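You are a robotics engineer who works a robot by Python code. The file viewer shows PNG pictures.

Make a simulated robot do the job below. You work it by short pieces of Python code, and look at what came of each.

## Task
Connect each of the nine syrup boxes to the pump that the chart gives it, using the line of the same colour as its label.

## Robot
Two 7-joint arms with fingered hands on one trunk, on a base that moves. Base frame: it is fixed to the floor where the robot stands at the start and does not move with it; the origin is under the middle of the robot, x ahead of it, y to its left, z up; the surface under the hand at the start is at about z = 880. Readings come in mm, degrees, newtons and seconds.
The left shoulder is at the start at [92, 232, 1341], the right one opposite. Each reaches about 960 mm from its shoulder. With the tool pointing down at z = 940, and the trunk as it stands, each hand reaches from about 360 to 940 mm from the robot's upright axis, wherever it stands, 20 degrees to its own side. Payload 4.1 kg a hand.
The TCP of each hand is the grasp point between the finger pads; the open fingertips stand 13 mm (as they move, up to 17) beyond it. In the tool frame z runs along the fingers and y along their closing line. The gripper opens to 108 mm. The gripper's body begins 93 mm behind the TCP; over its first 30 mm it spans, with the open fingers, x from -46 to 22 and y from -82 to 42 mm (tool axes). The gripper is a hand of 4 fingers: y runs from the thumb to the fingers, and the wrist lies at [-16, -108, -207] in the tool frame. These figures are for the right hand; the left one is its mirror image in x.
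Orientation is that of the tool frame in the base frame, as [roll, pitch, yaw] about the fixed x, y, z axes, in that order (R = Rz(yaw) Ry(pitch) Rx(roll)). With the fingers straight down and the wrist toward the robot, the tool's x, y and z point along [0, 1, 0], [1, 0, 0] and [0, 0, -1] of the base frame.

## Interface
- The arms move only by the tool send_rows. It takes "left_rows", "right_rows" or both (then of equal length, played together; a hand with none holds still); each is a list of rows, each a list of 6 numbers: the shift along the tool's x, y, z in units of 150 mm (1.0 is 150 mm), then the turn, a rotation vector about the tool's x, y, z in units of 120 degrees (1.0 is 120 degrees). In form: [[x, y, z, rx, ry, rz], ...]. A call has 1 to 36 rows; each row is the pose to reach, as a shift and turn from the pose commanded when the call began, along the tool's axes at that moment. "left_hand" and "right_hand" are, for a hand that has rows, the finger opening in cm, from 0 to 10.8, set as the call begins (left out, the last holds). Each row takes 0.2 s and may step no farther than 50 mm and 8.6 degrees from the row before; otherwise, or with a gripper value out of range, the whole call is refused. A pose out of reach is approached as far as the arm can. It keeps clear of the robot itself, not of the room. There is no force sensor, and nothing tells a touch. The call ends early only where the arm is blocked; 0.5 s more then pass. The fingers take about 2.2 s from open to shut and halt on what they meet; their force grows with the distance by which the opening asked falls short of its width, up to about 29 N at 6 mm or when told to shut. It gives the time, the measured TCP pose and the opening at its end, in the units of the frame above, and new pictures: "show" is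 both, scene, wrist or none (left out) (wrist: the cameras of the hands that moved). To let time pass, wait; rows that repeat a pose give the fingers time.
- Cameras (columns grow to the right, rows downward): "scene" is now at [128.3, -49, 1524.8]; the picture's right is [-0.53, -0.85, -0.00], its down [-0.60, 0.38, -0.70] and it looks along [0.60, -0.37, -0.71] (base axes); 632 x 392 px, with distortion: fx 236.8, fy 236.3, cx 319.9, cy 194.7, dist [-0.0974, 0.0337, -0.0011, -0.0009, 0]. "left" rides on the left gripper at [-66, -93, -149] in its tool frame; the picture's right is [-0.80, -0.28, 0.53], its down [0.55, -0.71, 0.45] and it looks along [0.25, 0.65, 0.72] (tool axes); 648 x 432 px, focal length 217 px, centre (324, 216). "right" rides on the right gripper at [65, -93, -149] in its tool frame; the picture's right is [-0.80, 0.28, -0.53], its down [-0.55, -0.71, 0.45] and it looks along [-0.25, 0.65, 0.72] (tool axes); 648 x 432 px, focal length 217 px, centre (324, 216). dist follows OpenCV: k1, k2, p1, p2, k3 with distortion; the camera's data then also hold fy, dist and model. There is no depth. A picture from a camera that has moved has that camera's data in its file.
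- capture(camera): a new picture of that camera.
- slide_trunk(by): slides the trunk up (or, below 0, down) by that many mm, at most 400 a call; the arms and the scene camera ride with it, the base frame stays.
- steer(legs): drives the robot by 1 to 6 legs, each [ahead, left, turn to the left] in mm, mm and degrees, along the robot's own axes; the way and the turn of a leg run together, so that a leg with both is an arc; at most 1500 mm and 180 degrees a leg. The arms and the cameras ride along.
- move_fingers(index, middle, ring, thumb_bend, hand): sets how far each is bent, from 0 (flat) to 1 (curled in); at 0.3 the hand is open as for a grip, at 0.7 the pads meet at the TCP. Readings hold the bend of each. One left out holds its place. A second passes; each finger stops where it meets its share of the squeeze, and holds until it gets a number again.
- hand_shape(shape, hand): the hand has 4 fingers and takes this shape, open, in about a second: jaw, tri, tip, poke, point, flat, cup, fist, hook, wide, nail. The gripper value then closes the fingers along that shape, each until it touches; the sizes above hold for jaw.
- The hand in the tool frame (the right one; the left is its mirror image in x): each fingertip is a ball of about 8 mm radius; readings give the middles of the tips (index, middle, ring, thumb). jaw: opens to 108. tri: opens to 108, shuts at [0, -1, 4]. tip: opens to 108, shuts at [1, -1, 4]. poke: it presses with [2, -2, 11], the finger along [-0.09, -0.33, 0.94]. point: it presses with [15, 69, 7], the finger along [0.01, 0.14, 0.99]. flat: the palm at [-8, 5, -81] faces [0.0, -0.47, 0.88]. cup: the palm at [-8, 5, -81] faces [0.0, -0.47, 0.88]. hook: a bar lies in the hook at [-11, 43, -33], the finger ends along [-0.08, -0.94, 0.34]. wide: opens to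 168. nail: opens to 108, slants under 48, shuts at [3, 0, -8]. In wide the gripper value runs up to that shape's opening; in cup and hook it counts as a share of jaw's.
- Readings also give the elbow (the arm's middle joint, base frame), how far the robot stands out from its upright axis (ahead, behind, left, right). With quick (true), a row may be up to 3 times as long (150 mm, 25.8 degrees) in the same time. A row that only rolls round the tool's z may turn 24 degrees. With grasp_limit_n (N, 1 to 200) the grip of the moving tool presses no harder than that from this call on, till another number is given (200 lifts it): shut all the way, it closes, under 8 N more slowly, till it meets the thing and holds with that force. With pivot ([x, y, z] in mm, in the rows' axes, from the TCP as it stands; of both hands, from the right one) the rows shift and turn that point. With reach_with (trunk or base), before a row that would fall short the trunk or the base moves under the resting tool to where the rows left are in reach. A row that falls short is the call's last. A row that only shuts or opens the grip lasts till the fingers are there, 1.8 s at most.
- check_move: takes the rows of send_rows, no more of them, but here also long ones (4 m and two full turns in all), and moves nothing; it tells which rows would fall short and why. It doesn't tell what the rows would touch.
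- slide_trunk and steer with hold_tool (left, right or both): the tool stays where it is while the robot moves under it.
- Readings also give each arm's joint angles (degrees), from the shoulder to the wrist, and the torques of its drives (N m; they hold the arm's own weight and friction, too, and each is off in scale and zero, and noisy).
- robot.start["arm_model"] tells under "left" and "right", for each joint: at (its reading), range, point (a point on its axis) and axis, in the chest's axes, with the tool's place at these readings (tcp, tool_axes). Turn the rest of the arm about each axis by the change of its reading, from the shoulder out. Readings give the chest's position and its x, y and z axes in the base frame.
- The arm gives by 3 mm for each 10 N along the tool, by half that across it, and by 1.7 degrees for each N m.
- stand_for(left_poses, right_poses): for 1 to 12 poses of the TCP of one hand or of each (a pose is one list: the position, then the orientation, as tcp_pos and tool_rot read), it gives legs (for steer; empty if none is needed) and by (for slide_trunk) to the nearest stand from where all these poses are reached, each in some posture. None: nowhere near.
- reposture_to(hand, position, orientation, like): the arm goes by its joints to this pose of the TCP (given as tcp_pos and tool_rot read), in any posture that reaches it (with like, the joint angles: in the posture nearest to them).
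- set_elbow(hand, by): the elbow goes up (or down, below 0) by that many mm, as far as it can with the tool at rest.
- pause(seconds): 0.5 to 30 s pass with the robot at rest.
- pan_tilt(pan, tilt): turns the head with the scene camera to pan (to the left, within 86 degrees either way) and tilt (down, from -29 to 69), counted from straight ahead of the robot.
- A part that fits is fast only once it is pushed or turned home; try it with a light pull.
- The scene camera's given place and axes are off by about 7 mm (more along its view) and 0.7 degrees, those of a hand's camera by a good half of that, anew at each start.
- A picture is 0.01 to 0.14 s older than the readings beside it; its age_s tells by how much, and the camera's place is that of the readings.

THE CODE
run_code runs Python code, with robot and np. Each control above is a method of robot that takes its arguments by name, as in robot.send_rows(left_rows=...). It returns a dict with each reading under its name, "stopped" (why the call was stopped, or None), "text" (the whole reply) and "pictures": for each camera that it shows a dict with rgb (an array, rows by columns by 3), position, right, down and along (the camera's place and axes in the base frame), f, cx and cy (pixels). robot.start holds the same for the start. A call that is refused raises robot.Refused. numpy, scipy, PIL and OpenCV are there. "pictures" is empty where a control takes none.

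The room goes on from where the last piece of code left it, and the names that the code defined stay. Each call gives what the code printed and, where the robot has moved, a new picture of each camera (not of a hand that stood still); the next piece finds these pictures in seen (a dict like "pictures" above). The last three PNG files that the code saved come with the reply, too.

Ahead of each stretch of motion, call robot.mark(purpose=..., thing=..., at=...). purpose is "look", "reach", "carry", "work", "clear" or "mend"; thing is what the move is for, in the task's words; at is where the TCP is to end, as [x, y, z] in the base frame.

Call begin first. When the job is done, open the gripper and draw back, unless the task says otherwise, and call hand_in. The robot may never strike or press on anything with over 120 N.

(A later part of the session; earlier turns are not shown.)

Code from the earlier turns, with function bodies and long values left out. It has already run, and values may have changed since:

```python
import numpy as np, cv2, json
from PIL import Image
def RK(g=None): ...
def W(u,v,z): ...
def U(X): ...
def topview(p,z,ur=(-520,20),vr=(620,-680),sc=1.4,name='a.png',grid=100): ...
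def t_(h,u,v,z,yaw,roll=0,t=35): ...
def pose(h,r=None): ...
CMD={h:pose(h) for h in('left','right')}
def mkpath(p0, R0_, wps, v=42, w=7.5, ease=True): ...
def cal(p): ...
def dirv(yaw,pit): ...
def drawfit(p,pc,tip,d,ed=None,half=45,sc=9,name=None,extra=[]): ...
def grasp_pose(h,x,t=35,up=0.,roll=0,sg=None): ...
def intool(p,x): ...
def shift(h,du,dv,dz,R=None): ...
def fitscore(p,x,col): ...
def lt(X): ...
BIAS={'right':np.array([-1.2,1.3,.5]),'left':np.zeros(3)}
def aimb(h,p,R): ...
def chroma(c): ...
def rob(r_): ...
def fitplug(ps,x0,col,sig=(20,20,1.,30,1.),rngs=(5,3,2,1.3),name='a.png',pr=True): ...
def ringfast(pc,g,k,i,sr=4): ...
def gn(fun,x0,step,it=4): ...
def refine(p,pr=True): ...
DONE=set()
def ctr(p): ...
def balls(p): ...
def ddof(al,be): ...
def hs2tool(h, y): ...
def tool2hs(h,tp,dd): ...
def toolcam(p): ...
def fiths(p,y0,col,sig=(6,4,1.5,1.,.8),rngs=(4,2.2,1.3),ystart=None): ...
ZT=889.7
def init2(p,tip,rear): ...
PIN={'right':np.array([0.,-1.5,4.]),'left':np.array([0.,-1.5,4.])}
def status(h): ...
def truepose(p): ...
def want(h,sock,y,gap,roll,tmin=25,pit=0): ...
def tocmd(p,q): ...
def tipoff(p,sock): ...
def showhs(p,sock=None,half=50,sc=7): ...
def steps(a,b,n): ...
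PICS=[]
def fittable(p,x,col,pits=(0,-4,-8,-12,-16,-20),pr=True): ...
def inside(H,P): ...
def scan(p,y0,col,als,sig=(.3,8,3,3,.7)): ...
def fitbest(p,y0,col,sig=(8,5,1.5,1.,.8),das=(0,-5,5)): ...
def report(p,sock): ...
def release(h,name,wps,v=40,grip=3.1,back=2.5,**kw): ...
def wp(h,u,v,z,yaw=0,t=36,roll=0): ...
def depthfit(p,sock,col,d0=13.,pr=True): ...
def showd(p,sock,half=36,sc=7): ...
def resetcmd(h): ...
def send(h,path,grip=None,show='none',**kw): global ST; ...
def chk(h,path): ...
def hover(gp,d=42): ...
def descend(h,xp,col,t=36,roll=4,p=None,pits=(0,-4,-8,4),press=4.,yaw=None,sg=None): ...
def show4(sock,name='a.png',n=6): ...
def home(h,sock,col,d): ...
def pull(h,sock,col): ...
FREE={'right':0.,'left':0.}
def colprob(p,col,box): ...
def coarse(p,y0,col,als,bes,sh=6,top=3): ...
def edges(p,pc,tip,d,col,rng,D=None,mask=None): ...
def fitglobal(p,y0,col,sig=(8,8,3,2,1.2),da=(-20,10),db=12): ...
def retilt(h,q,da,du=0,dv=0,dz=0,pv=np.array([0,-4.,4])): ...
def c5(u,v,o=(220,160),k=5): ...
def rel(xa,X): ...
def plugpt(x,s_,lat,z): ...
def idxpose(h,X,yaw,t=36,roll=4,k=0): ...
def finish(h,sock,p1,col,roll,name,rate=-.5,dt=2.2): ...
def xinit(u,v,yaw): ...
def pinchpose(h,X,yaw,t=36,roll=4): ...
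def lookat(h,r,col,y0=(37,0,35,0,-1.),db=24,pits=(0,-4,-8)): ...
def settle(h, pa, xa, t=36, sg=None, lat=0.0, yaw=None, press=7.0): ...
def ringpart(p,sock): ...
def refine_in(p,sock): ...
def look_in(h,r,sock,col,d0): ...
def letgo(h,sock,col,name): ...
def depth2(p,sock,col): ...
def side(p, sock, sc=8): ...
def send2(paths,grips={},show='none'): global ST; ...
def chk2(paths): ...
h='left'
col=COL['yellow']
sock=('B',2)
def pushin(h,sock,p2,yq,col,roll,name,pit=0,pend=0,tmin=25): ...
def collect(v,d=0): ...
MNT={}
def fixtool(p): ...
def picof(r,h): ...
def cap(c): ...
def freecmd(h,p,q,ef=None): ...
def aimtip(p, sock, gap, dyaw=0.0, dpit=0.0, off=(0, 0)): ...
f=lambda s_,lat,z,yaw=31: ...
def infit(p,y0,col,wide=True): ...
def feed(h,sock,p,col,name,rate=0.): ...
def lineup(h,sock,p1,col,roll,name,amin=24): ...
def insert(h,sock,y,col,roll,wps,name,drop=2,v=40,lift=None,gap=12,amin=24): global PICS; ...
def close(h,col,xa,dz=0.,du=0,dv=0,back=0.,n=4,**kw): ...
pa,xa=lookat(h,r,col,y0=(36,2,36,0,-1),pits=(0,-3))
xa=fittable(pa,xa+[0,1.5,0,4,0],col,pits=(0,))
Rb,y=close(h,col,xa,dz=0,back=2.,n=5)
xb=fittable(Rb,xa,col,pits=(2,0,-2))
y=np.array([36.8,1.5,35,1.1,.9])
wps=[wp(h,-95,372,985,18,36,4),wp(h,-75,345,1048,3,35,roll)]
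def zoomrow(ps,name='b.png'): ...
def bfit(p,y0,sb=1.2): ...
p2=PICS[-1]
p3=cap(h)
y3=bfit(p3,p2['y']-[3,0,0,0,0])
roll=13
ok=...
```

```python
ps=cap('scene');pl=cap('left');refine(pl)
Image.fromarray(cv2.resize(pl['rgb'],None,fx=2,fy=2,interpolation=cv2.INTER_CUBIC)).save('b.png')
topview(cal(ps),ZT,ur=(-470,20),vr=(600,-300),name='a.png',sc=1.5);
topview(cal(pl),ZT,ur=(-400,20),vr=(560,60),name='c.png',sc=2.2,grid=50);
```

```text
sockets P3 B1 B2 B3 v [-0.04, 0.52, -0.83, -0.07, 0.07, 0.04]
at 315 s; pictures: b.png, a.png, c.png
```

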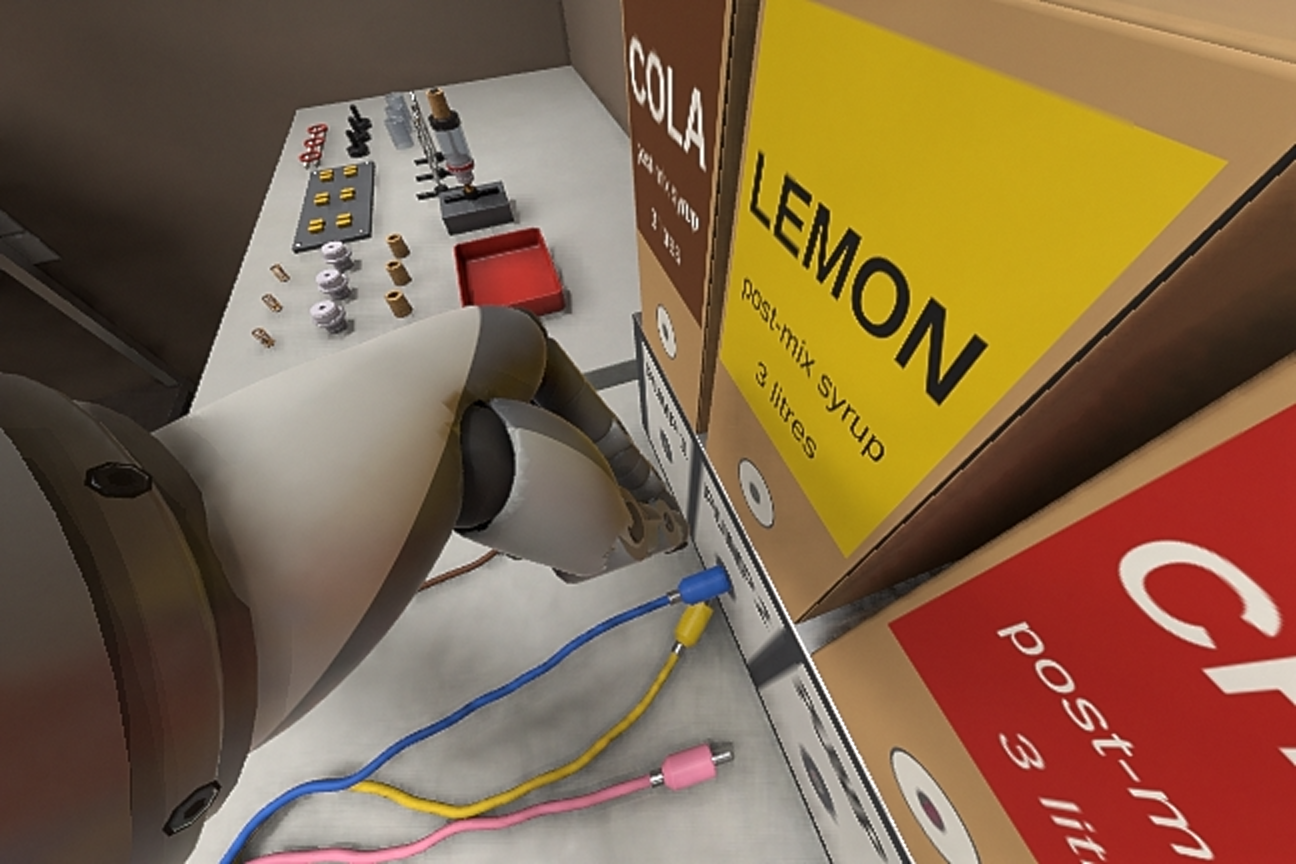

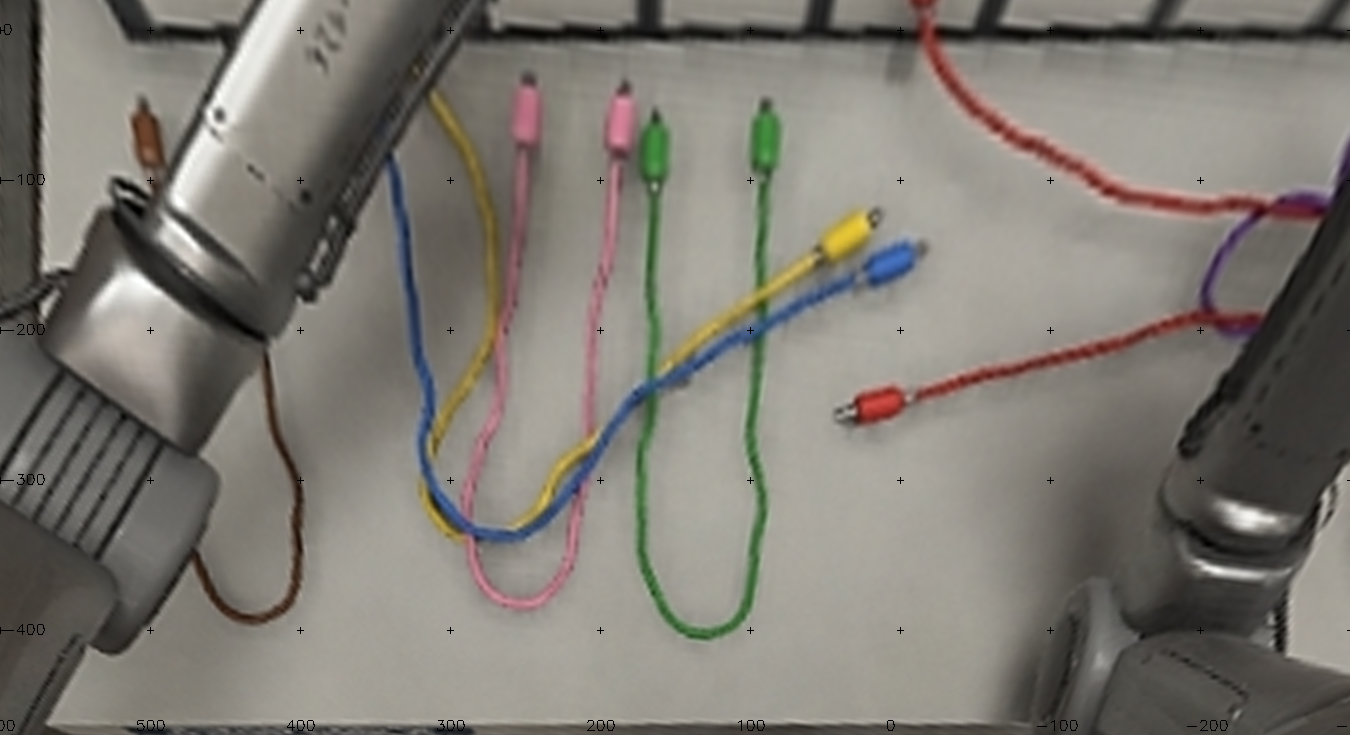

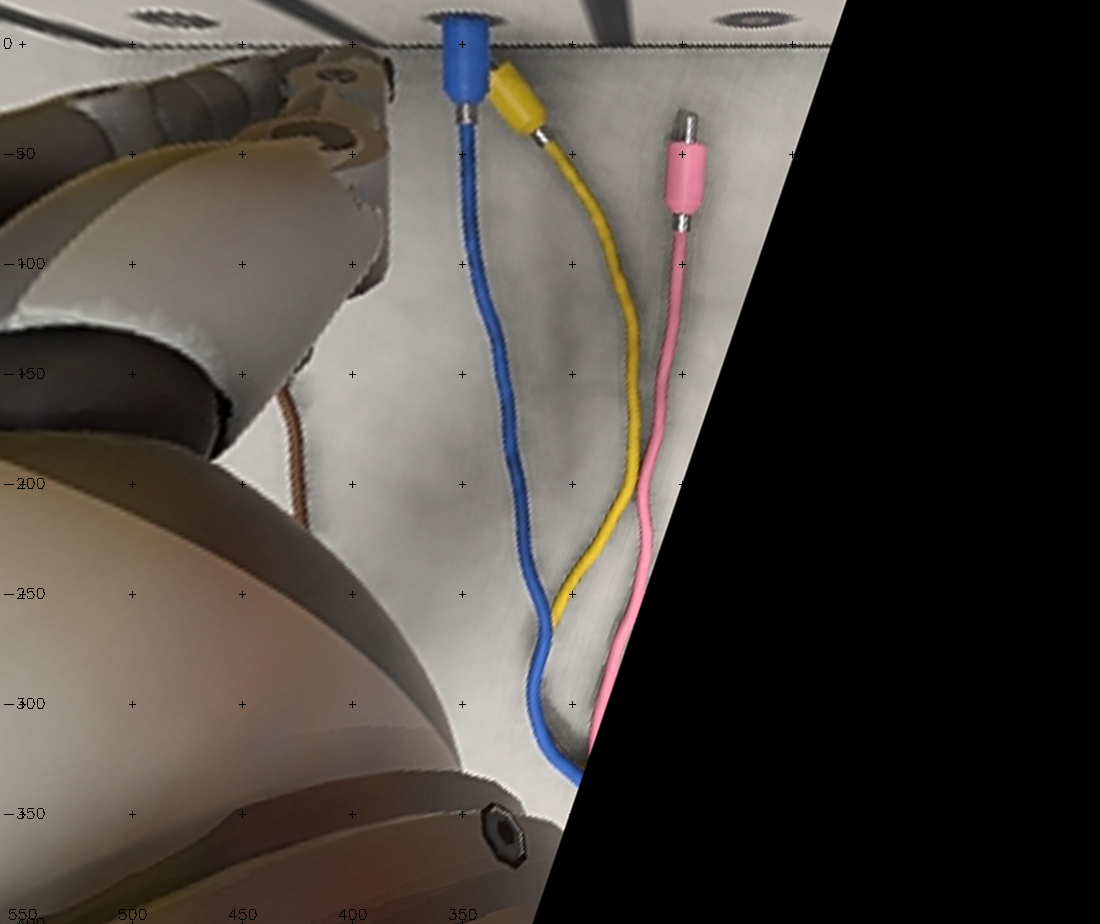

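```python
for hh,cols in(('left',(1,2,3,4,5)),('right',(3,4,5,6,8,9))):
    for i in cols:
        print(hh,i,' | '.join(f"r{ro}:"+t_(hh,-25,(5-i)*112,1061,0,ro,33) for ro in(45,70,90)))
```

```text
left 1 r45:[  48   -2   -2   82    7 -101  117] e0 m14 | r70:[ 45  10  -5  83  42 -94 131] e0 m21 | r90:[ 43  17  -6  79  65 -84 133] e0 m31
left 2 r45:[  48   -7  -14   83    7 -101  129] e0 m14 | r70:[ 45   4 -15  87  37 -91 141] e0 m24 | r90:[ 42  10 -14  86  58 -79 143] e0 m29
left 3 r45:[ 51 -12 -23  78   6 -99 141] e0 m11 | r70:[ 46  -4 -22  85  30 -88 149] e0 m19 | r90:[ 42   0 -21  86  48 -75 151] e0 m21
left 4 r45:[ 58 -19 -31  66   8 -94 152] e0 m4 | r70:[ 50 -13 -28  77  24 -83 156] e0 m10 | r90:[ 44 -10 -25  80  38 -70 155] e0 m13
left 5 r45:[ 74 -21 -48  48  27 -83 169] e17 m2 | r70:[ 57 -21 -34  62  23 -74 164] e1 m2 | r90:[ 49 -20 -29  67  32 -62 160] e0 m3
right 3 r45:[  43  -20   12   94  -28 -105  124] e0 m3 | r70:[  35  -12   10  105    2 -102  138] e0 m11 | r90:[ 27  -4   7 109  27 -90 150] e0 m19
right 4 r45:[  45  -19   28  102  -30 -106  106] e0 m4 | r70:[  37  -10   27  110    4 -110  123] e0 m5 | r90:[ 22   8  14 113  41 -94 149] e0 m21
right 5 r45:[  57  -18   56  104  -37 -102   81] e0 m5 | r70:[  30    6   28  112   23 -113  127] e6 m2 | r90:[ 15  27  15 112  60 -86 150] e0 m22
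right 6 r45:[ 68  -7  79 101 -42 -98  61] e0 m16 | r70:[ 14  39  17 110  57 -94 143] e0 m21 | r90:[  7  46  16 104  80 -75 144] e0 m28
right 8 r45:[  36   29   52   87    7 -111   83] e0 m4 | r70:[  6  62  21  81  82 -83 119] e0 m32 | r90:[  9  62  23  67 100 -84 113] e0 m31
right 9 r45:[ 22  51  38  71  38 -97  93] e0 m18 | r70:[ 22  63  29  49  72 -93  95] e0 m22 | r90:[  49   72   11    4   83 -100   74] e34 m2
at 315 s; pictures: none, as the robot has not moved
```

```python
x0=np.array([-2,341,ZT,35,0.]);x=fitplug([pl],x0,col,sig=(20,20,.3,30,.5),rngs=(4,2.5,1.3),name=None);print(fitscore(pl,x,col))
Image.fromarray(drawfit(pl,cal(pl),W(*x[:3]),dirv(*x[3:]),half=40,sc=9)).save('a.png')
xu=x.copy()
for yaw,t in((33,42),(26,42),(20,42)):
    X=plugpt(xu,36,0,890);g=pinchpose(h,X,yaw,t,3.3);print(yaw,U(X),t_(h,*U(X),yaw,3.3,t),'cam',U(g[0]+g[1]@MNT[h][0]))
    chk(h,mkpath(*CMD[h],[wp(h,-110,300,1000,10,38,5),wp(h,-92,287,915,yaw,t,3.3),g]))
```

```text
plug [ -1.2 343.5 889.7  35.1   0.1] med 0.17 n 54
42.86133732551189
33 [-30.6 322.8 890. ] [  74  -21 -130   15   82  -85  170] e127 m2 cam [ -32.   224.6 1053.1]
10 left hand would fall short: row 7, 8, 9, 10 (row 7: the arm would meet the robot's body; short by 20.0 mm and 6.0 degrees; the last pose is in reach with the trunk moved by -200.0 mm; with reach_with the robot looks for a place from which the rows are in reach)
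26 [-30.6 322.8 890. ] [ 62 -21 -54  15  -4 -87 170] e30 m2 cam [ -43.9  225.5 1053.1]
9 left hand would fall short: row 7, 8, 9 (row 7: the arm would meet the robot's body; short by 33.0 mm and 0.0 degrees; the last pose is in reach with the trunk moved by -100.0 mm; with reach_with the robot looks for a place from which the rows are in reach)
20 [-30.6 322.8 890. ] [ 52 -21 -33  28 -32 -87 165] e0 m2 cam [ -54.   227.4 1053.1]
9 every row is in reach
at 318 s; pictures: scene, left, a.png
```

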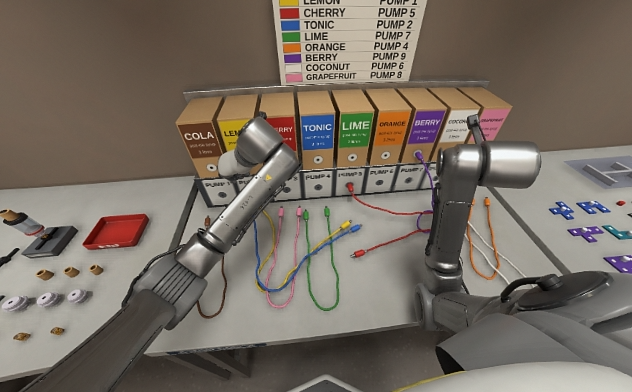

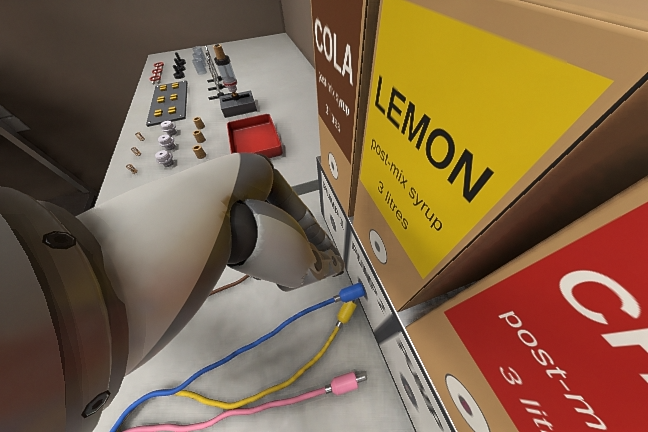

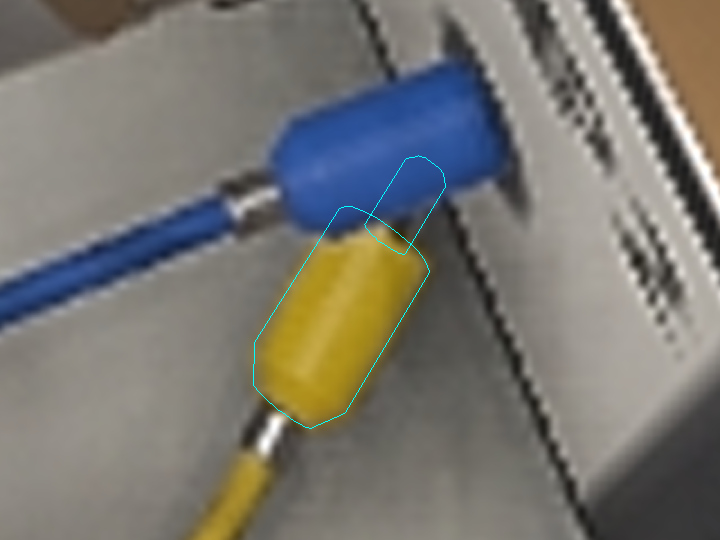

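```python
X=plugpt(xu,36,0,890)
print(t_('right',*U(X),35,3.3,42))
for ro in(60,70,80,90): print(ro,t_('right',-50,336,1061,0,ro,40),'|',t_('right',-15,336,1061,0,ro,40),'|',t_('right',-15,336,1061,0,ro,32))
g=pinchpose('right',X,35,42,3.3)
pr=mkpath(*CMD['right'],[wp('right',-190,50,1100,30,44,3),wp('right',-125,255,975,35,42,3.3),wp('right',-85,285,915,35,42,3.3),g])
rest=mkpath(*g,[wp('right',-85,290,915,28,42,6),wp('right',-110,300,1000,15,42,40),wp('right',-80,330,1055,2,40,75),wp('right',-15,336,1061,0,38,80)])
for lp in([wp('left',-130,420,1120,-10,36,20),wp('left',-230,560,1130,-15,40,30)],):
    pL=mkpath(*CMD['left'],lp)
    chk2({'left':pL,'right':pr});chk2({'left':pL,'right':(pr+rest)[::2]})
```

```text
[ 29  -8 -27  67 -40 -73 128] e0 m15
60 [ 36 -21  -4  94 -19 -95 151] e0 m2 | [ 41 -20   1  87 -19 -92 149] e0 m3 | [ 44 -18   4  87 -11 -97 143] e0 m5
70 [ 33 -20  -3  98 -11 -92 153] e0 m3 | [ 38 -19   2  92 -10 -89 151] e0 m4 | [ 40 -16   3  92  -1 -94 147] e0 m7
80 [ 30 -19  -3 102  -3 -87 156] e0 m4 | [ 35 -18   3  95  -2 -84 154] e0 m5 | [ 36 -13   2  95   9 -89 150] e0 m10
90 [ 27 -18  -2 104   5 -81 158] e0 m5 | [ 32 -17   3  98   7 -79 155] e0 m6 | [ 33 -11   2  97  18 -82 152] e0 m12
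18 right hand would fall short: row 3, 4, 5, 6, 7, 8, 9, 10, 11, 12, 13, 14, 15, 16, 17, 18 (row 3: joint 4 at its end (1 is at the shoulder); short by 40.0 mm and 2.0 degrees; another posture of the arm reaches the last pose; with reach_with the robot looks for a place from which the rows are in reach)
17 right hand would fall short: row 2, 3, 4, 5, 6, 7, 8, 9, 10, 11, 12, 13, 14, 15, 16, 17 (row 2: joint 4 at its end (1 is at the shoulder); short by 37.0 mm and 2.0 degrees; the last pose is in reach with the trunk moved by 100.0 mm; with reach_with the robot looks for a place from which the rows are in reach)
at 320 s; pictures: scene
```

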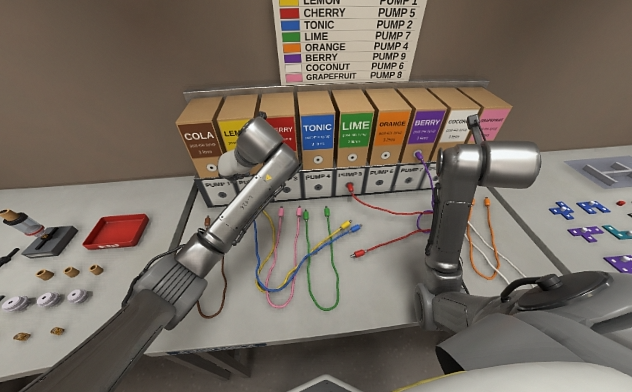

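```python
hov=wp('right',-100,278,945,33,42,3.3)
pr=mkpath(*CMD['right'],[wp('right',-135,-110,1100,12,38,3),wp('right',-125,100,1030,20,38,3),hov],v=44)
ext=mkpath(*hov,[wp('right',-72,294,905,35,42,3.3),g])
pL=mkpath(*CMD['left'],[wp('left',-110,400,1085,-6,34,12),wp('left',-190,600,1110,-15,38,20)],v=44)
print(len(pr),len(pL))
chk2({'left':pL,'right':pr+ext});chk2({'left':pL,'right':pr[1::2]+ext+rest})
```

```text
15 10
20 every row is in reach
27 every row is in reach
at 323 s; pictures: scene
```

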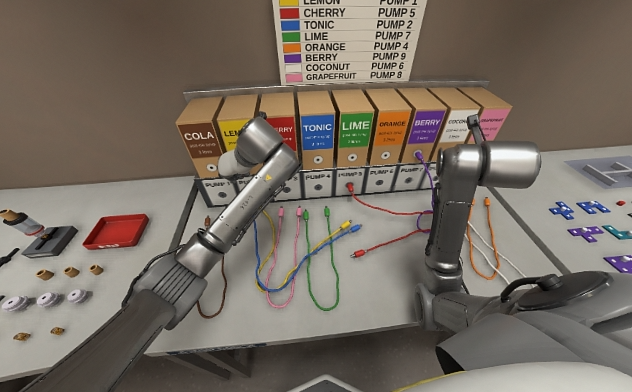

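```python
h='right'
robot.mark(purpose='mend',thing='yellow line',at=list(map(float,g[0])))
r=send2({'left':pL,'right':pr},{'left':3.,'right':2.8},show='wrist');status(h)
ph=picof(r,h);refine(ph)
x=fitplug([ph],xu,col,sig=(20,20,.3,30,.5),rngs=(4,2.5,1.3),name=None);print(fitscore(ph,x,col))
Image.fromarray(drawfit(ph,cal(ph),W(*x[:3]),dirv(*x[3:]),half=50,sc=8)).save('a.png')
```

```text
l 15 rows err [ 2.2 -3.3 -1.5] open 30.1 q [  30   20   -4  121   14 -111   98]
r 15 rows err [ 2.1 -2.1  1.4] open 27.9 q [ 23   2 -40  95 -33 -93 128]
pinch [-97.9 275.9 946.4] [[0.4, 21.2, 3.5], [-8.6, -4.5, -50.9], [-26.7, -7.9, -59.2], [-1.1, -21.5, 2.4]] [10.82, -1.78, 0.91, 8.36, -1.07, 0.2, 0.13] t 327.7
sockets P1 P3 P4 P6 P7 B2 B3 B4 v [0.41, 0.99, -1.12, 0.07, 0.02, -0.13]
plug [  1.2 343.2 889.7  35.1   0.1] med 0.08 n 62
51.67455529556676
at 328 s; pictures: scene, right, left, a.png
```

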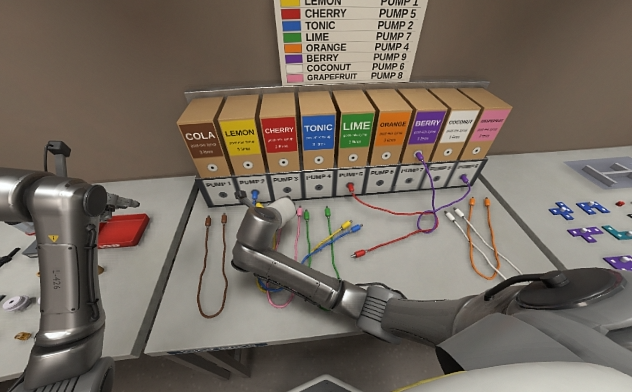

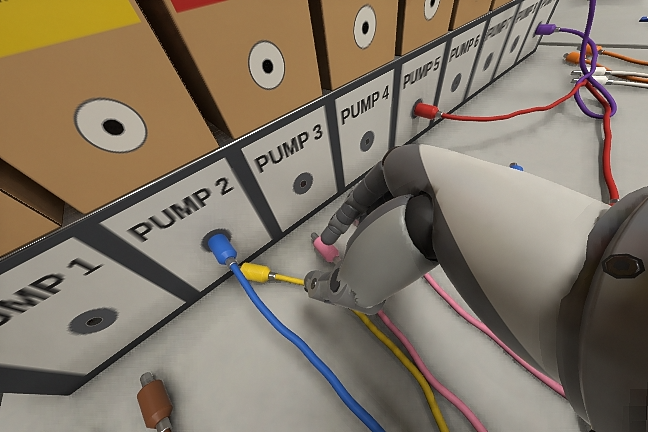

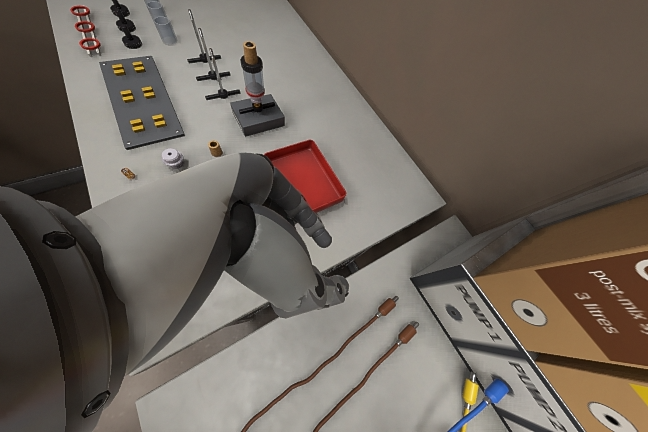

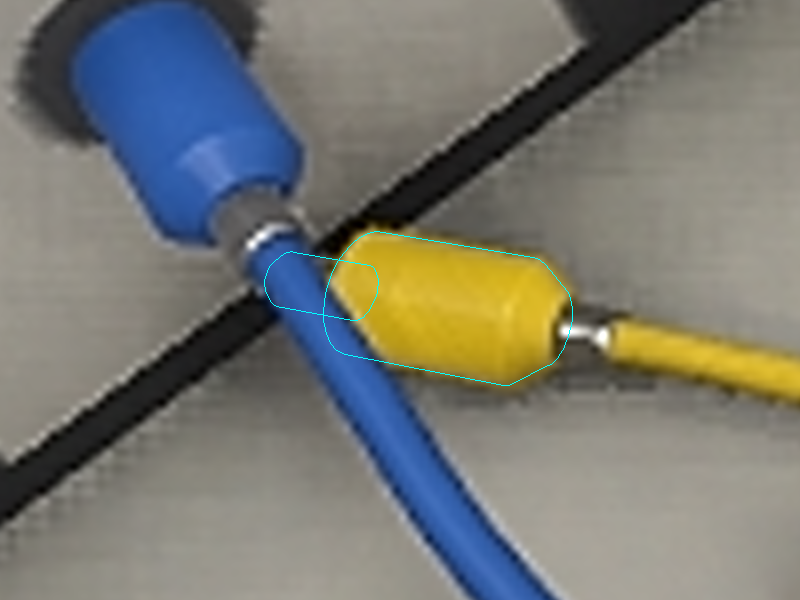

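```python
xu=(x+xu)/2;BIAS['right']=np.array([.3,-.8,1.8])
f=lambda s_,lat,z:freecmd(h,ph,pinchpose(h,plugpt(xu,s_,lat,z),34,42,3.3))
path=mkpath(*CMD[h],[f(85,-3,906),f(55,0,896),f(36.5,0,893.5)],v=18)+[f(36.3,0,891),f(36.3,0,888)]
r=send(h,path,show='wrist');status(h)
pa=picof(r,h);refine(pa);xa=fittable(pa,xu,col,pits=(0,-3));print(xa,tool2hs(h,*intool(pa,xa)),U(truepose(pa)[0]+truepose(pa)[1]@PIN[h]))
Image.fromarray(drawfit(pa,cal(pa),W(*xa[:3]),dirv(*xa[3:]),half=60,sc=6,extra=balls(pa))).save('a.png')
```

```text
r 10 rows err [ 2.4 -0.1  5.3] open 26.0 q [ 33   2 -42  71 -27 -81 138]
pinch [-28.1 324.3 891.3] [[0.4, 21.2, 3.5], [-10.4, -3.8, -51.1], [-26.7, -7.9, -59.2], [-0.9, -23.8, 2.9]] [11.47, -2.08, 1.16, 6.32, -0.11, 0.04, 0.04] t 330.2
sockets P1 P3 P4 P6 v [0.06, -0.77, -0.17, 0.06, -0.04, -0.07]
[(0, 53), (-3, 53)]
[  0.8 341.6 889.8  32.9  -0.1] [42.3  1.2 34.5 -0.7 -1.3] [-28.6 323.5 891.1]
at 330 s; pictures: scene, right, a.png
```

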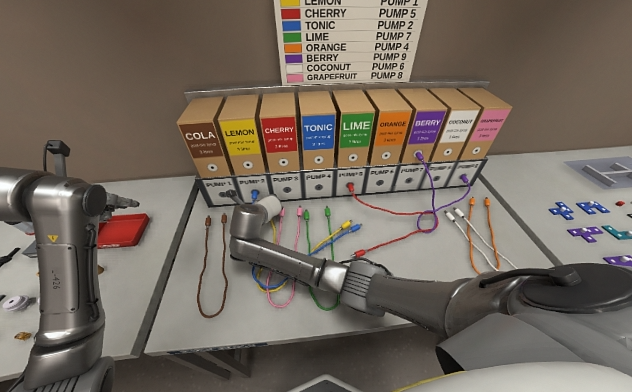

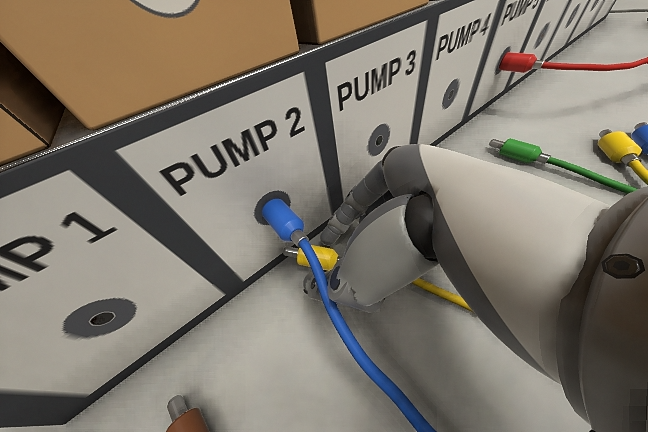

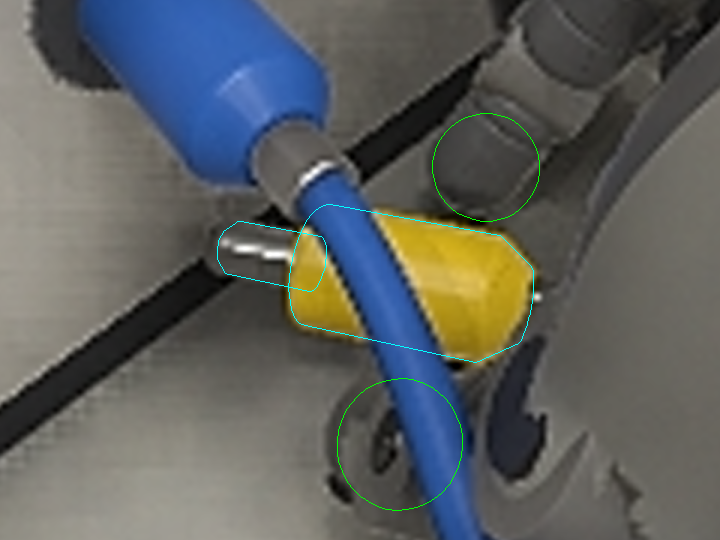

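```python
Rb,y=close(h,col,xa,dz=-2.,back=3.5,n=5)
xb=fittable(Rb,xa,col,pits=(2,0,-2));print(xb,tool2hs(h,*intool(Rb,xb)),U(truepose(Rb)[0]+truepose(Rb)[1]@PIN[h]))
```

```text
r 5 rows err [ 3.3 -1.3  5.2] open 9.3 q [ 32   2 -42  72 -27 -81 138]
pinch [-30.1 321.3 889.2] [[0.0, 14.7, 4.1], [-9.8, -3.8, -56.9], [-27.4, -7.7, -64.7], [-0.1, -13.3, 3.1]] [10.24, -1.8, 0.96, 5.05, 0.56, -0.36, -0.2] t 331.7
in hand [43.4 -3.8 36.7  2.  -0.6] [(41, 43.4)] hrel -0.9
[(2, 52), (0, 51), (-2, 48)]
[  0.3 339.2 891.2  34.2   1.9] [40.4 -0.2 36.   0.8 -0.2] [-30.7 320.8 890.2]
at 332 s; pictures: scene, right, b.png
```

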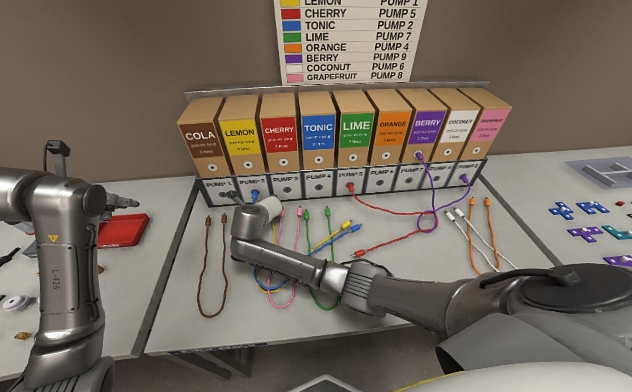

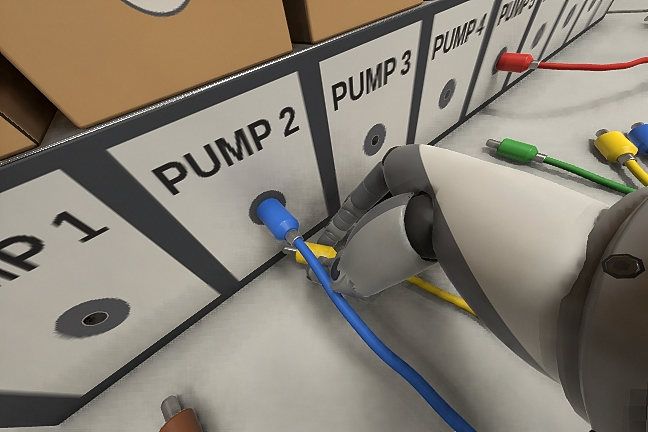

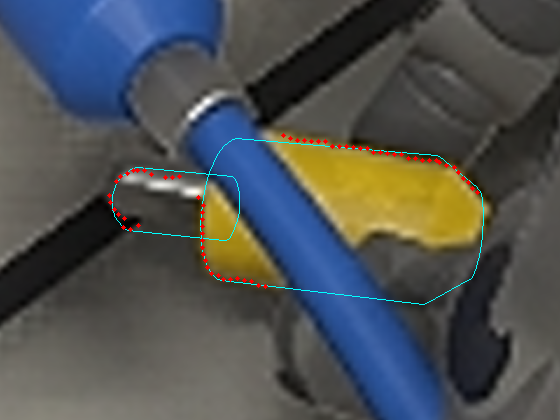

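```python
def feed(h,sock,p,col,name,dal=0.):
    pp=dict(p);pp['y']=p['y']+[dal,0,0,0,0]
    o,an=tipoff(pp,sock);ay=-np.clip(an[0],-5,5);ap=-np.clip(an[1],-5,5)
    g0=-o[0];gs=[g for g in(6,) if g0-g>2.5 or np.hypot(*o[1:])>2]+[3,.5,-2,-5,-8.5]
    f=lambda g:aimtip(pp,sock,g,ay,ap)
    robot.mark(purpose='work',thing=name,at=list(map(float,f(-14.5)[0])))
    r=send(h,[f(g) for g in gs],show='wrist');DONE.add(sock);p3,d=look_in(h,r,sock,col,(1,7))
    if d<3.5 or p3['dscore']<22:
        DONE.discard(sock);robot.mark(purpose='mend',thing=name,at=list(map(float,f(7)[0])))
        r=send(h,[f(0),f(7)],show='wrist');q=picof(r,h);refine(q);infit(q,pp['y'],col);PICS.append(q);report(q,sock);return False
    return home(h,sock,col,d)
def lineup(h,sock,p1,col,roll,name,rate,amin=23):
    o,an=tipoff(p1,sock)
    if np.hypot(*o[1:])>5 or np.abs(an).max()>8:
        q=tocmd(p1,want(h,sock,p1['y']+[rate*2.8,0,0,0,0],7.5,roll))
        r=send(h,mkpath(*CMD[h],[q],v=8,w=5,ease=False),show='wrist');p2=picof(r,h);refine(p2);infit(p2,p1['y']+[rate*1.9,0,0,0,0],col,False);PICS.append(p2);report(p2,sock)
        rate=np.clip(.35*rate+.65*(p2['y'][0]-p1['y'][0])/(p2['t']-p1['t']),-5,3)
        if r['stopped'] or p2['score']<45 or p2['y'][0]<amin or np.abs(tipoff(p2,sock)[0][1:]).max()>6: return False
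        p1=p2
    return feed(h,sock,p1,col,name,rate*1.4)
def insert(h,sock,y,col,roll,wps,name,drop=2,v=40,w=8,lift=None,gap=12,amin=23):
    global PICS
    PICS=[];yq=y-[drop,0,0,0,0];pre=aimb(h,*want(h,sock,yq,gap,roll));path=mkpath(*CMD[h],([lift] if lift is not None else [])+wps+[pre],v=v,w=w)
    robot.mark(purpose='carry',thing=name,at=list(map(float,pre[0])))
    r=send(h,path,show='wrist');p1=picof(r,h);refine(p1);FREE[h]=((pose(h)[0]-CMD[h][0])@RK()[1])[0]*.5+BIAS[h][0]*.5
    y2=infit(p1,yq,col);PICS.append(p1);report(p1,sock);rate=np.clip((y2[0]-y[0])/(len(path)*.2+.4)*.8,-4,1.5);print('   tips',p1['tips'][[0,3]].tolist(),'rate',round(rate,1))
    if r['stopped'] or p1['score']<50 or y2[0]<amin: return False
    return lineup(h,sock,p1,col,roll,name,rate,amin)
y=np.array([41.5,-1,36,.6,-.3]);roll=78
wps=[wp(h,-70,293,900,33,42,4),wp(h,-105,282,945,25,42,18),wp(h,-105,305,1020,12,42,50),wp(h,-75,332,1058,2,41,74)]
ok=insert(h,sock,y,col,roll,wps,'yellow line',lift=shift(h,-8,-5,8),v=38,drop=1.5);print(ok);show4(sock)
```

```text
r 14 rows err [ 0.4 -1.5  3.5] open 8.7 q [ 30  -3 -17 105   7 -89 173]
sockets P3 B1 B2 B3 v [0.39, 1.55, 0.08, -0.14, 0.04, -0.14]
t 334.9 y [35.4 -3.4 36.   0.9  0.3] score [(76, 35.4)] tip off [-12.3  -2.8   2.7] [-3.7  3.4]
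   tips [[1.4, 14.9, 5.0], [0.1, -12.7, 3.0]] rate -1.5
r 6 rows err [-0.7 -1.8  2. ] open 8.2 q [ 35  -1 -14 101  16 -91 170]
   depth ('B', 2) [ 6.   0.2  0.1 -1.4  1.5] sd 0.28 score 51
   torq6 1.14
r 3 rows err [-7.5 -1.8  2.9] open 8.1 q [ 36   0 -12  98  17 -90 169]
   depth ('B', 2) [14.1  0.2  0.1  0.8 -1.6] sd 0.26 score 45
   torq6 3.21
r 2 rows err [ 2.5 -0.9  4.1] open 7.7 q [ 35  -1 -13 100  16 -90 169]
   depth ('B', 2) [14.2  0.2  0.1  1.5 -0. ] sd 0.26 score 51
   torq6 0.36
True
at 339 s; pictures: scene, right, a.png
```

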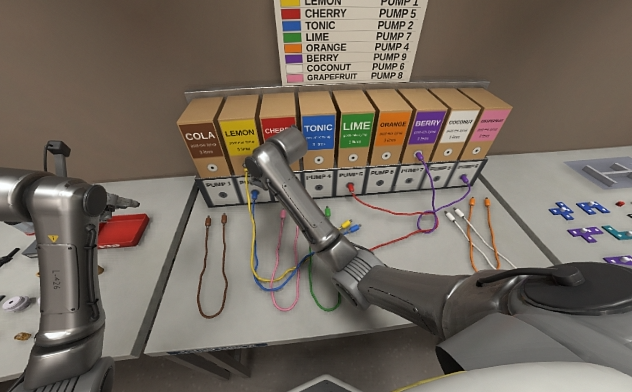

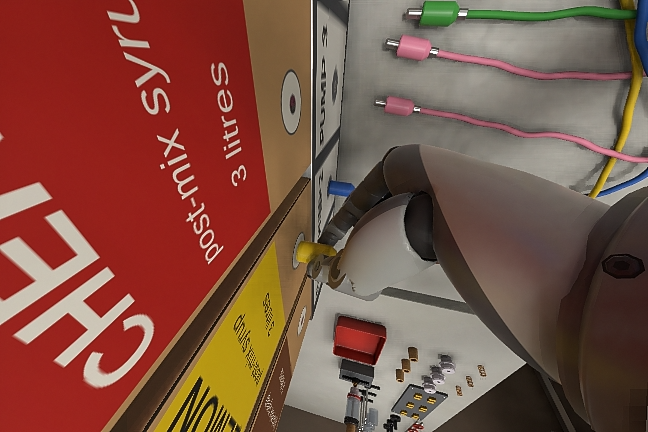

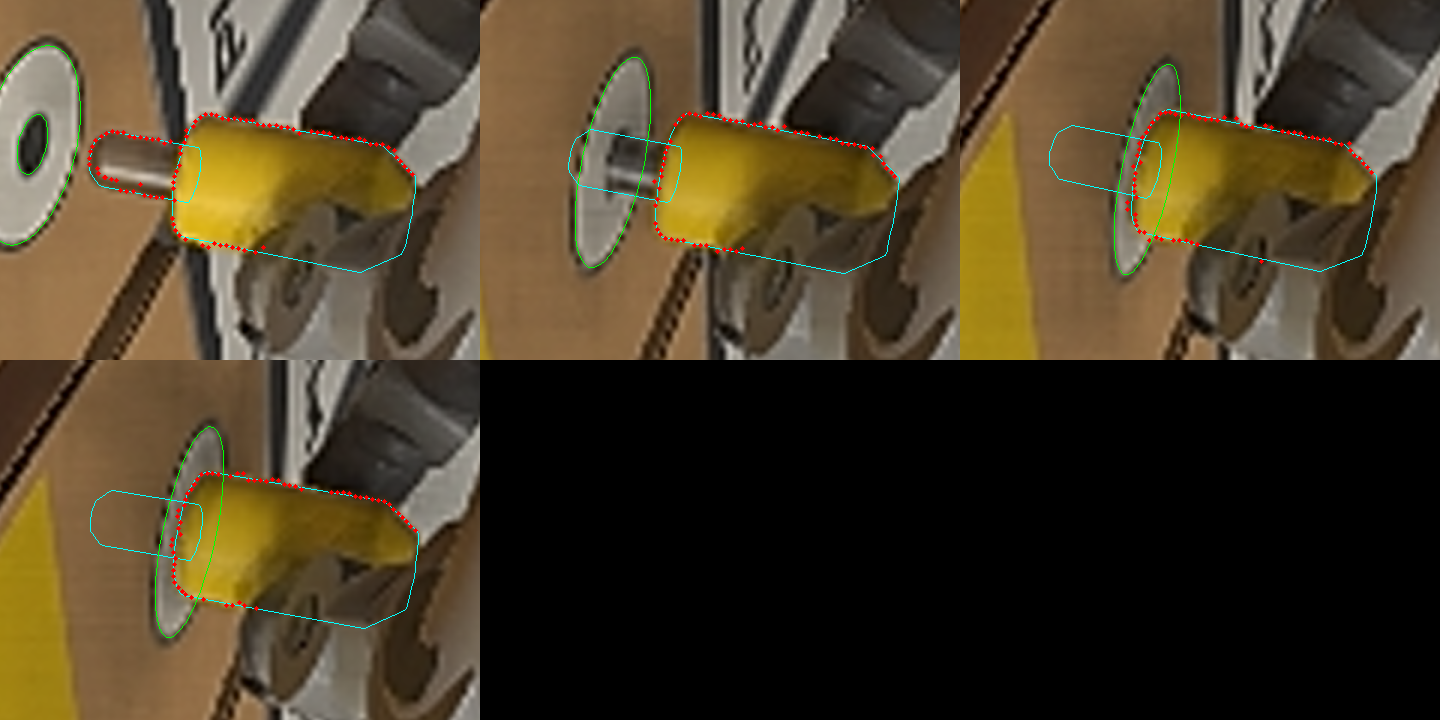

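```python
pq,d=letgo(h,sock,col,'yellow line')
topview(cal(pq),ZT,ur=(-420,20),vr=(420,-60),name='a.png',sc=2.4,grid=50);
ps=cap('scene');topview(cal(ps),ZT,ur=(-470,20),vr=(600,-620),name='b.png',sc=1.25);
```

```text
r 5 rows err [-0.2 -2.4  3.3] open 34.0 q [ 34   1 -12 104  18 -94 169]
   depth ('B', 2) [14.2  0.2  0.1  1.2 -0.2] sd 0.27 score 50
at 341 s; pictures: scene, right, c.png, a.png, b.png
```

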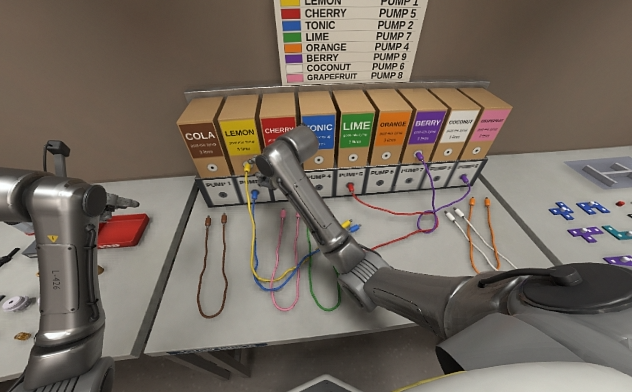

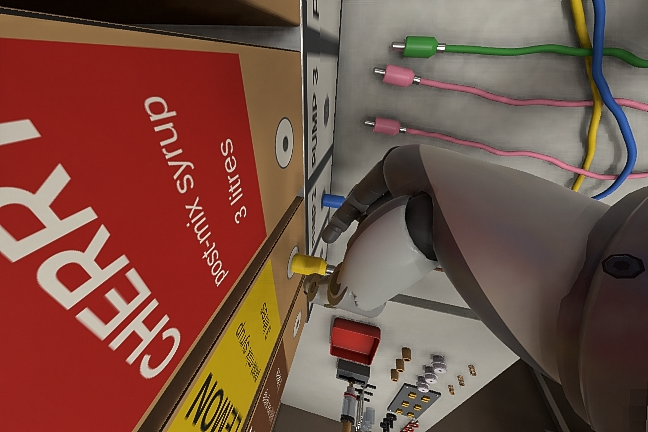

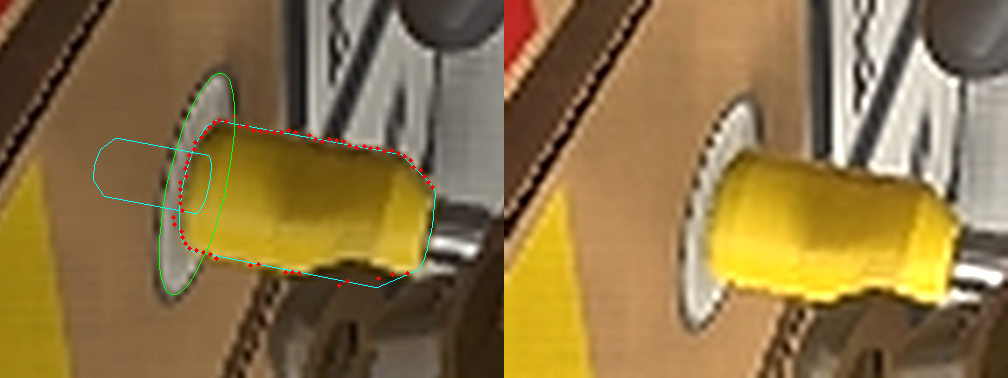

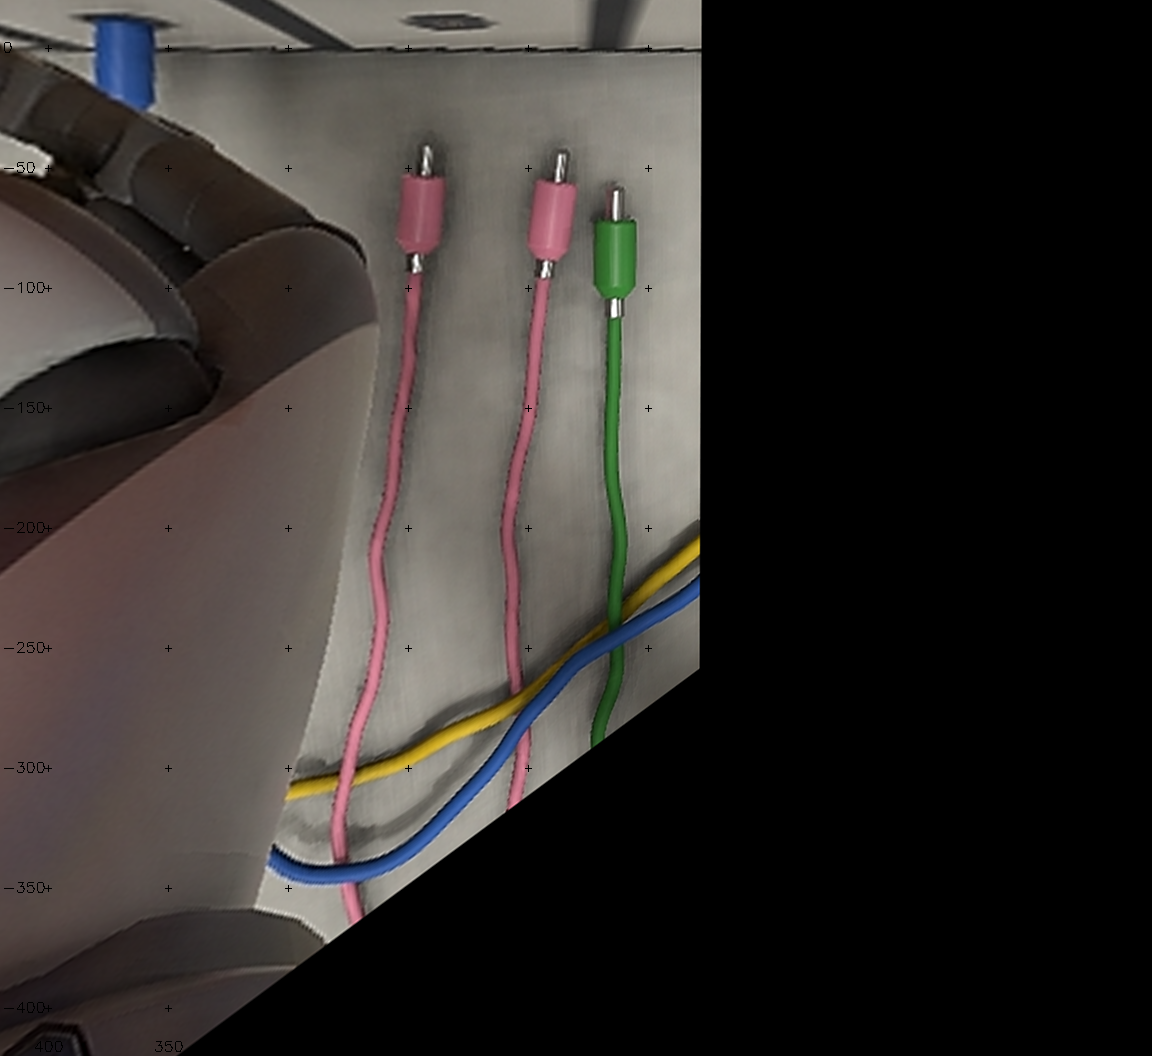

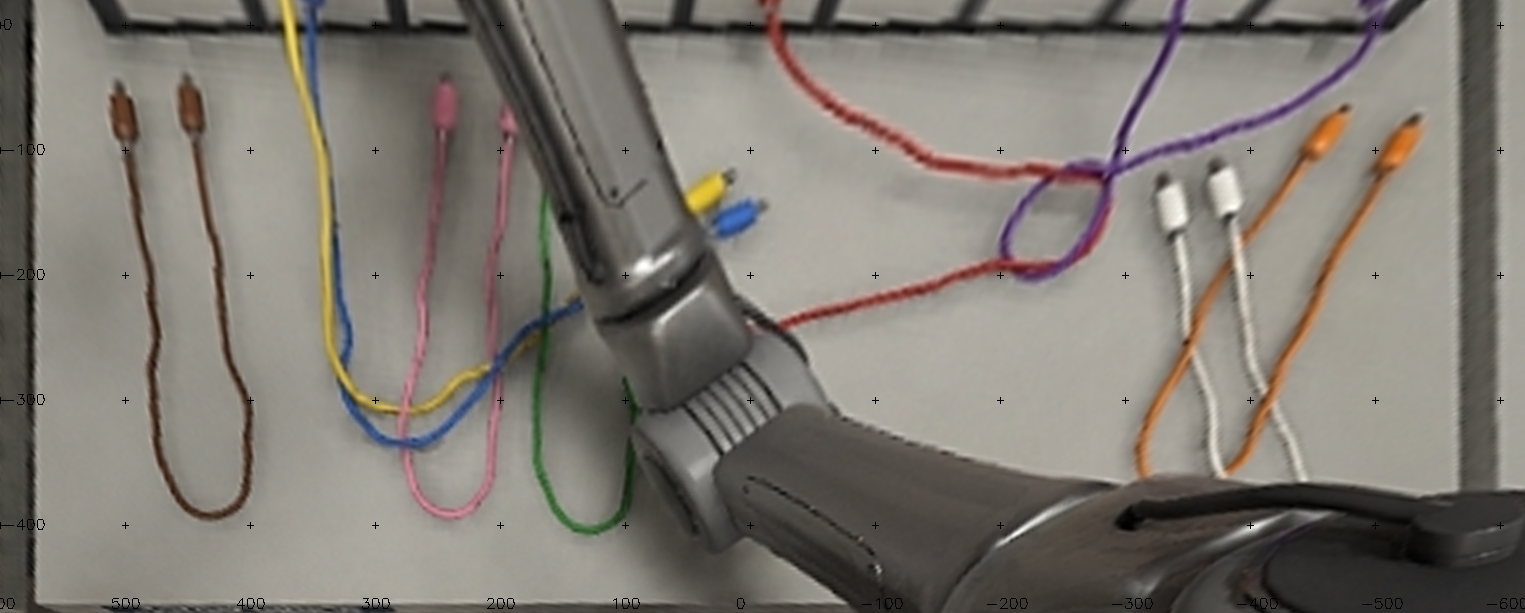

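```python
print(t_('right',-80,89,890,0,3.3,46))
for ro in(0,10,20): print(ro,t_('right',-48,-224,941,0,ro,42),'|',t_('right',-20,-224,941,0,ro,35))
xg=xinit(-45,89,0);gp=grasp_pose(h,xg,t=46,roll=3.3,up=0);hv=hover(gp,45)
pr=mkpath(*CMD[h],[wp(h,-95,230,1060,2,38,60),wp(h,-115,130,990,0,44,20),hv],v=40,w=8)
wps=[wp(h,-80,89,915,0,46,5),wp(h,-95,85,1020,-3,46,35),wp(h,-110,40,1130,-15,46,55),wp(h,-120,-80,1090,-20,46,40),wp(h,-85,-140,975,-10,44,14),wp(h,-62,-240,945,-2,42,8),wp(h,-48,-224,941,0,42,8),wp(h,-15,-224,941,0,40,8)]
rest=mkpath(*gp,wps,v=45,w=8.3)
print(len(pr),len(rest));chk(h,pr+[gp]+rest)
ph0=seen['right']
```

```text
[ 13 -10 -10  85 -59 -83 136] e0 m13
0 [ 15   1  26  98 -39 -70  96] e0 m24 | [ 24   1  31  91 -42 -73  90] e0 m24
10 [ 18   0  32 101 -30 -75  92] e0 m23 | [ 27   1  37  93 -33 -78  85] e0 m24
20 [ 21   1  37 102 -21 -80  90] e0 m24 | [ 30   2  43  94 -25 -83  82] e0 m25
12 19
32 right hand would fall short: row 20, 21, 22, 23 (row 20: the arm would meet the robot's body; short by 9.0 mm and 2.0 degrees; another posture of the arm reaches the last pose; with reach_with the robot looks for a place from which the rows are in reach)
at 341 s; pictures: scene
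```

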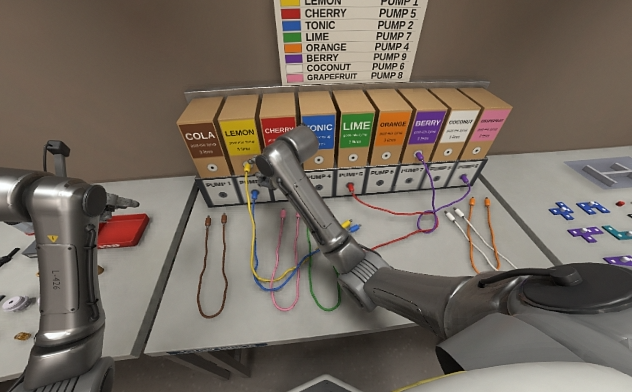

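```python
for zz,yw,ro in((1080,-8,50),(1080,0,70),(1060,-5,35)):
    wps=[wp(h,-80,89,915,0,46,5),wp(h,-88,85,1000,0,46,ro*.6),wp(h,-92,35,zz,yw,46,ro),wp(h,-100,-70,zz-30,yw,46,ro*.75),wp(h,-80,-140,970,-6,44,14),wp(h,-62,-240,945,-2,42,8),wp(h,-48,-224,941,0,42,8),wp(h,-15,-224,941,0,40,8)]
    rest=mkpath(*gp,wps,v=45,w=8.3);print(len(rest));chk(h,pr+[gp]+rest)
```

```text
17
30 every row is in reach
22
35 every row is in reach
15
28 every row is in reach
at 341 s; pictures: scene
```

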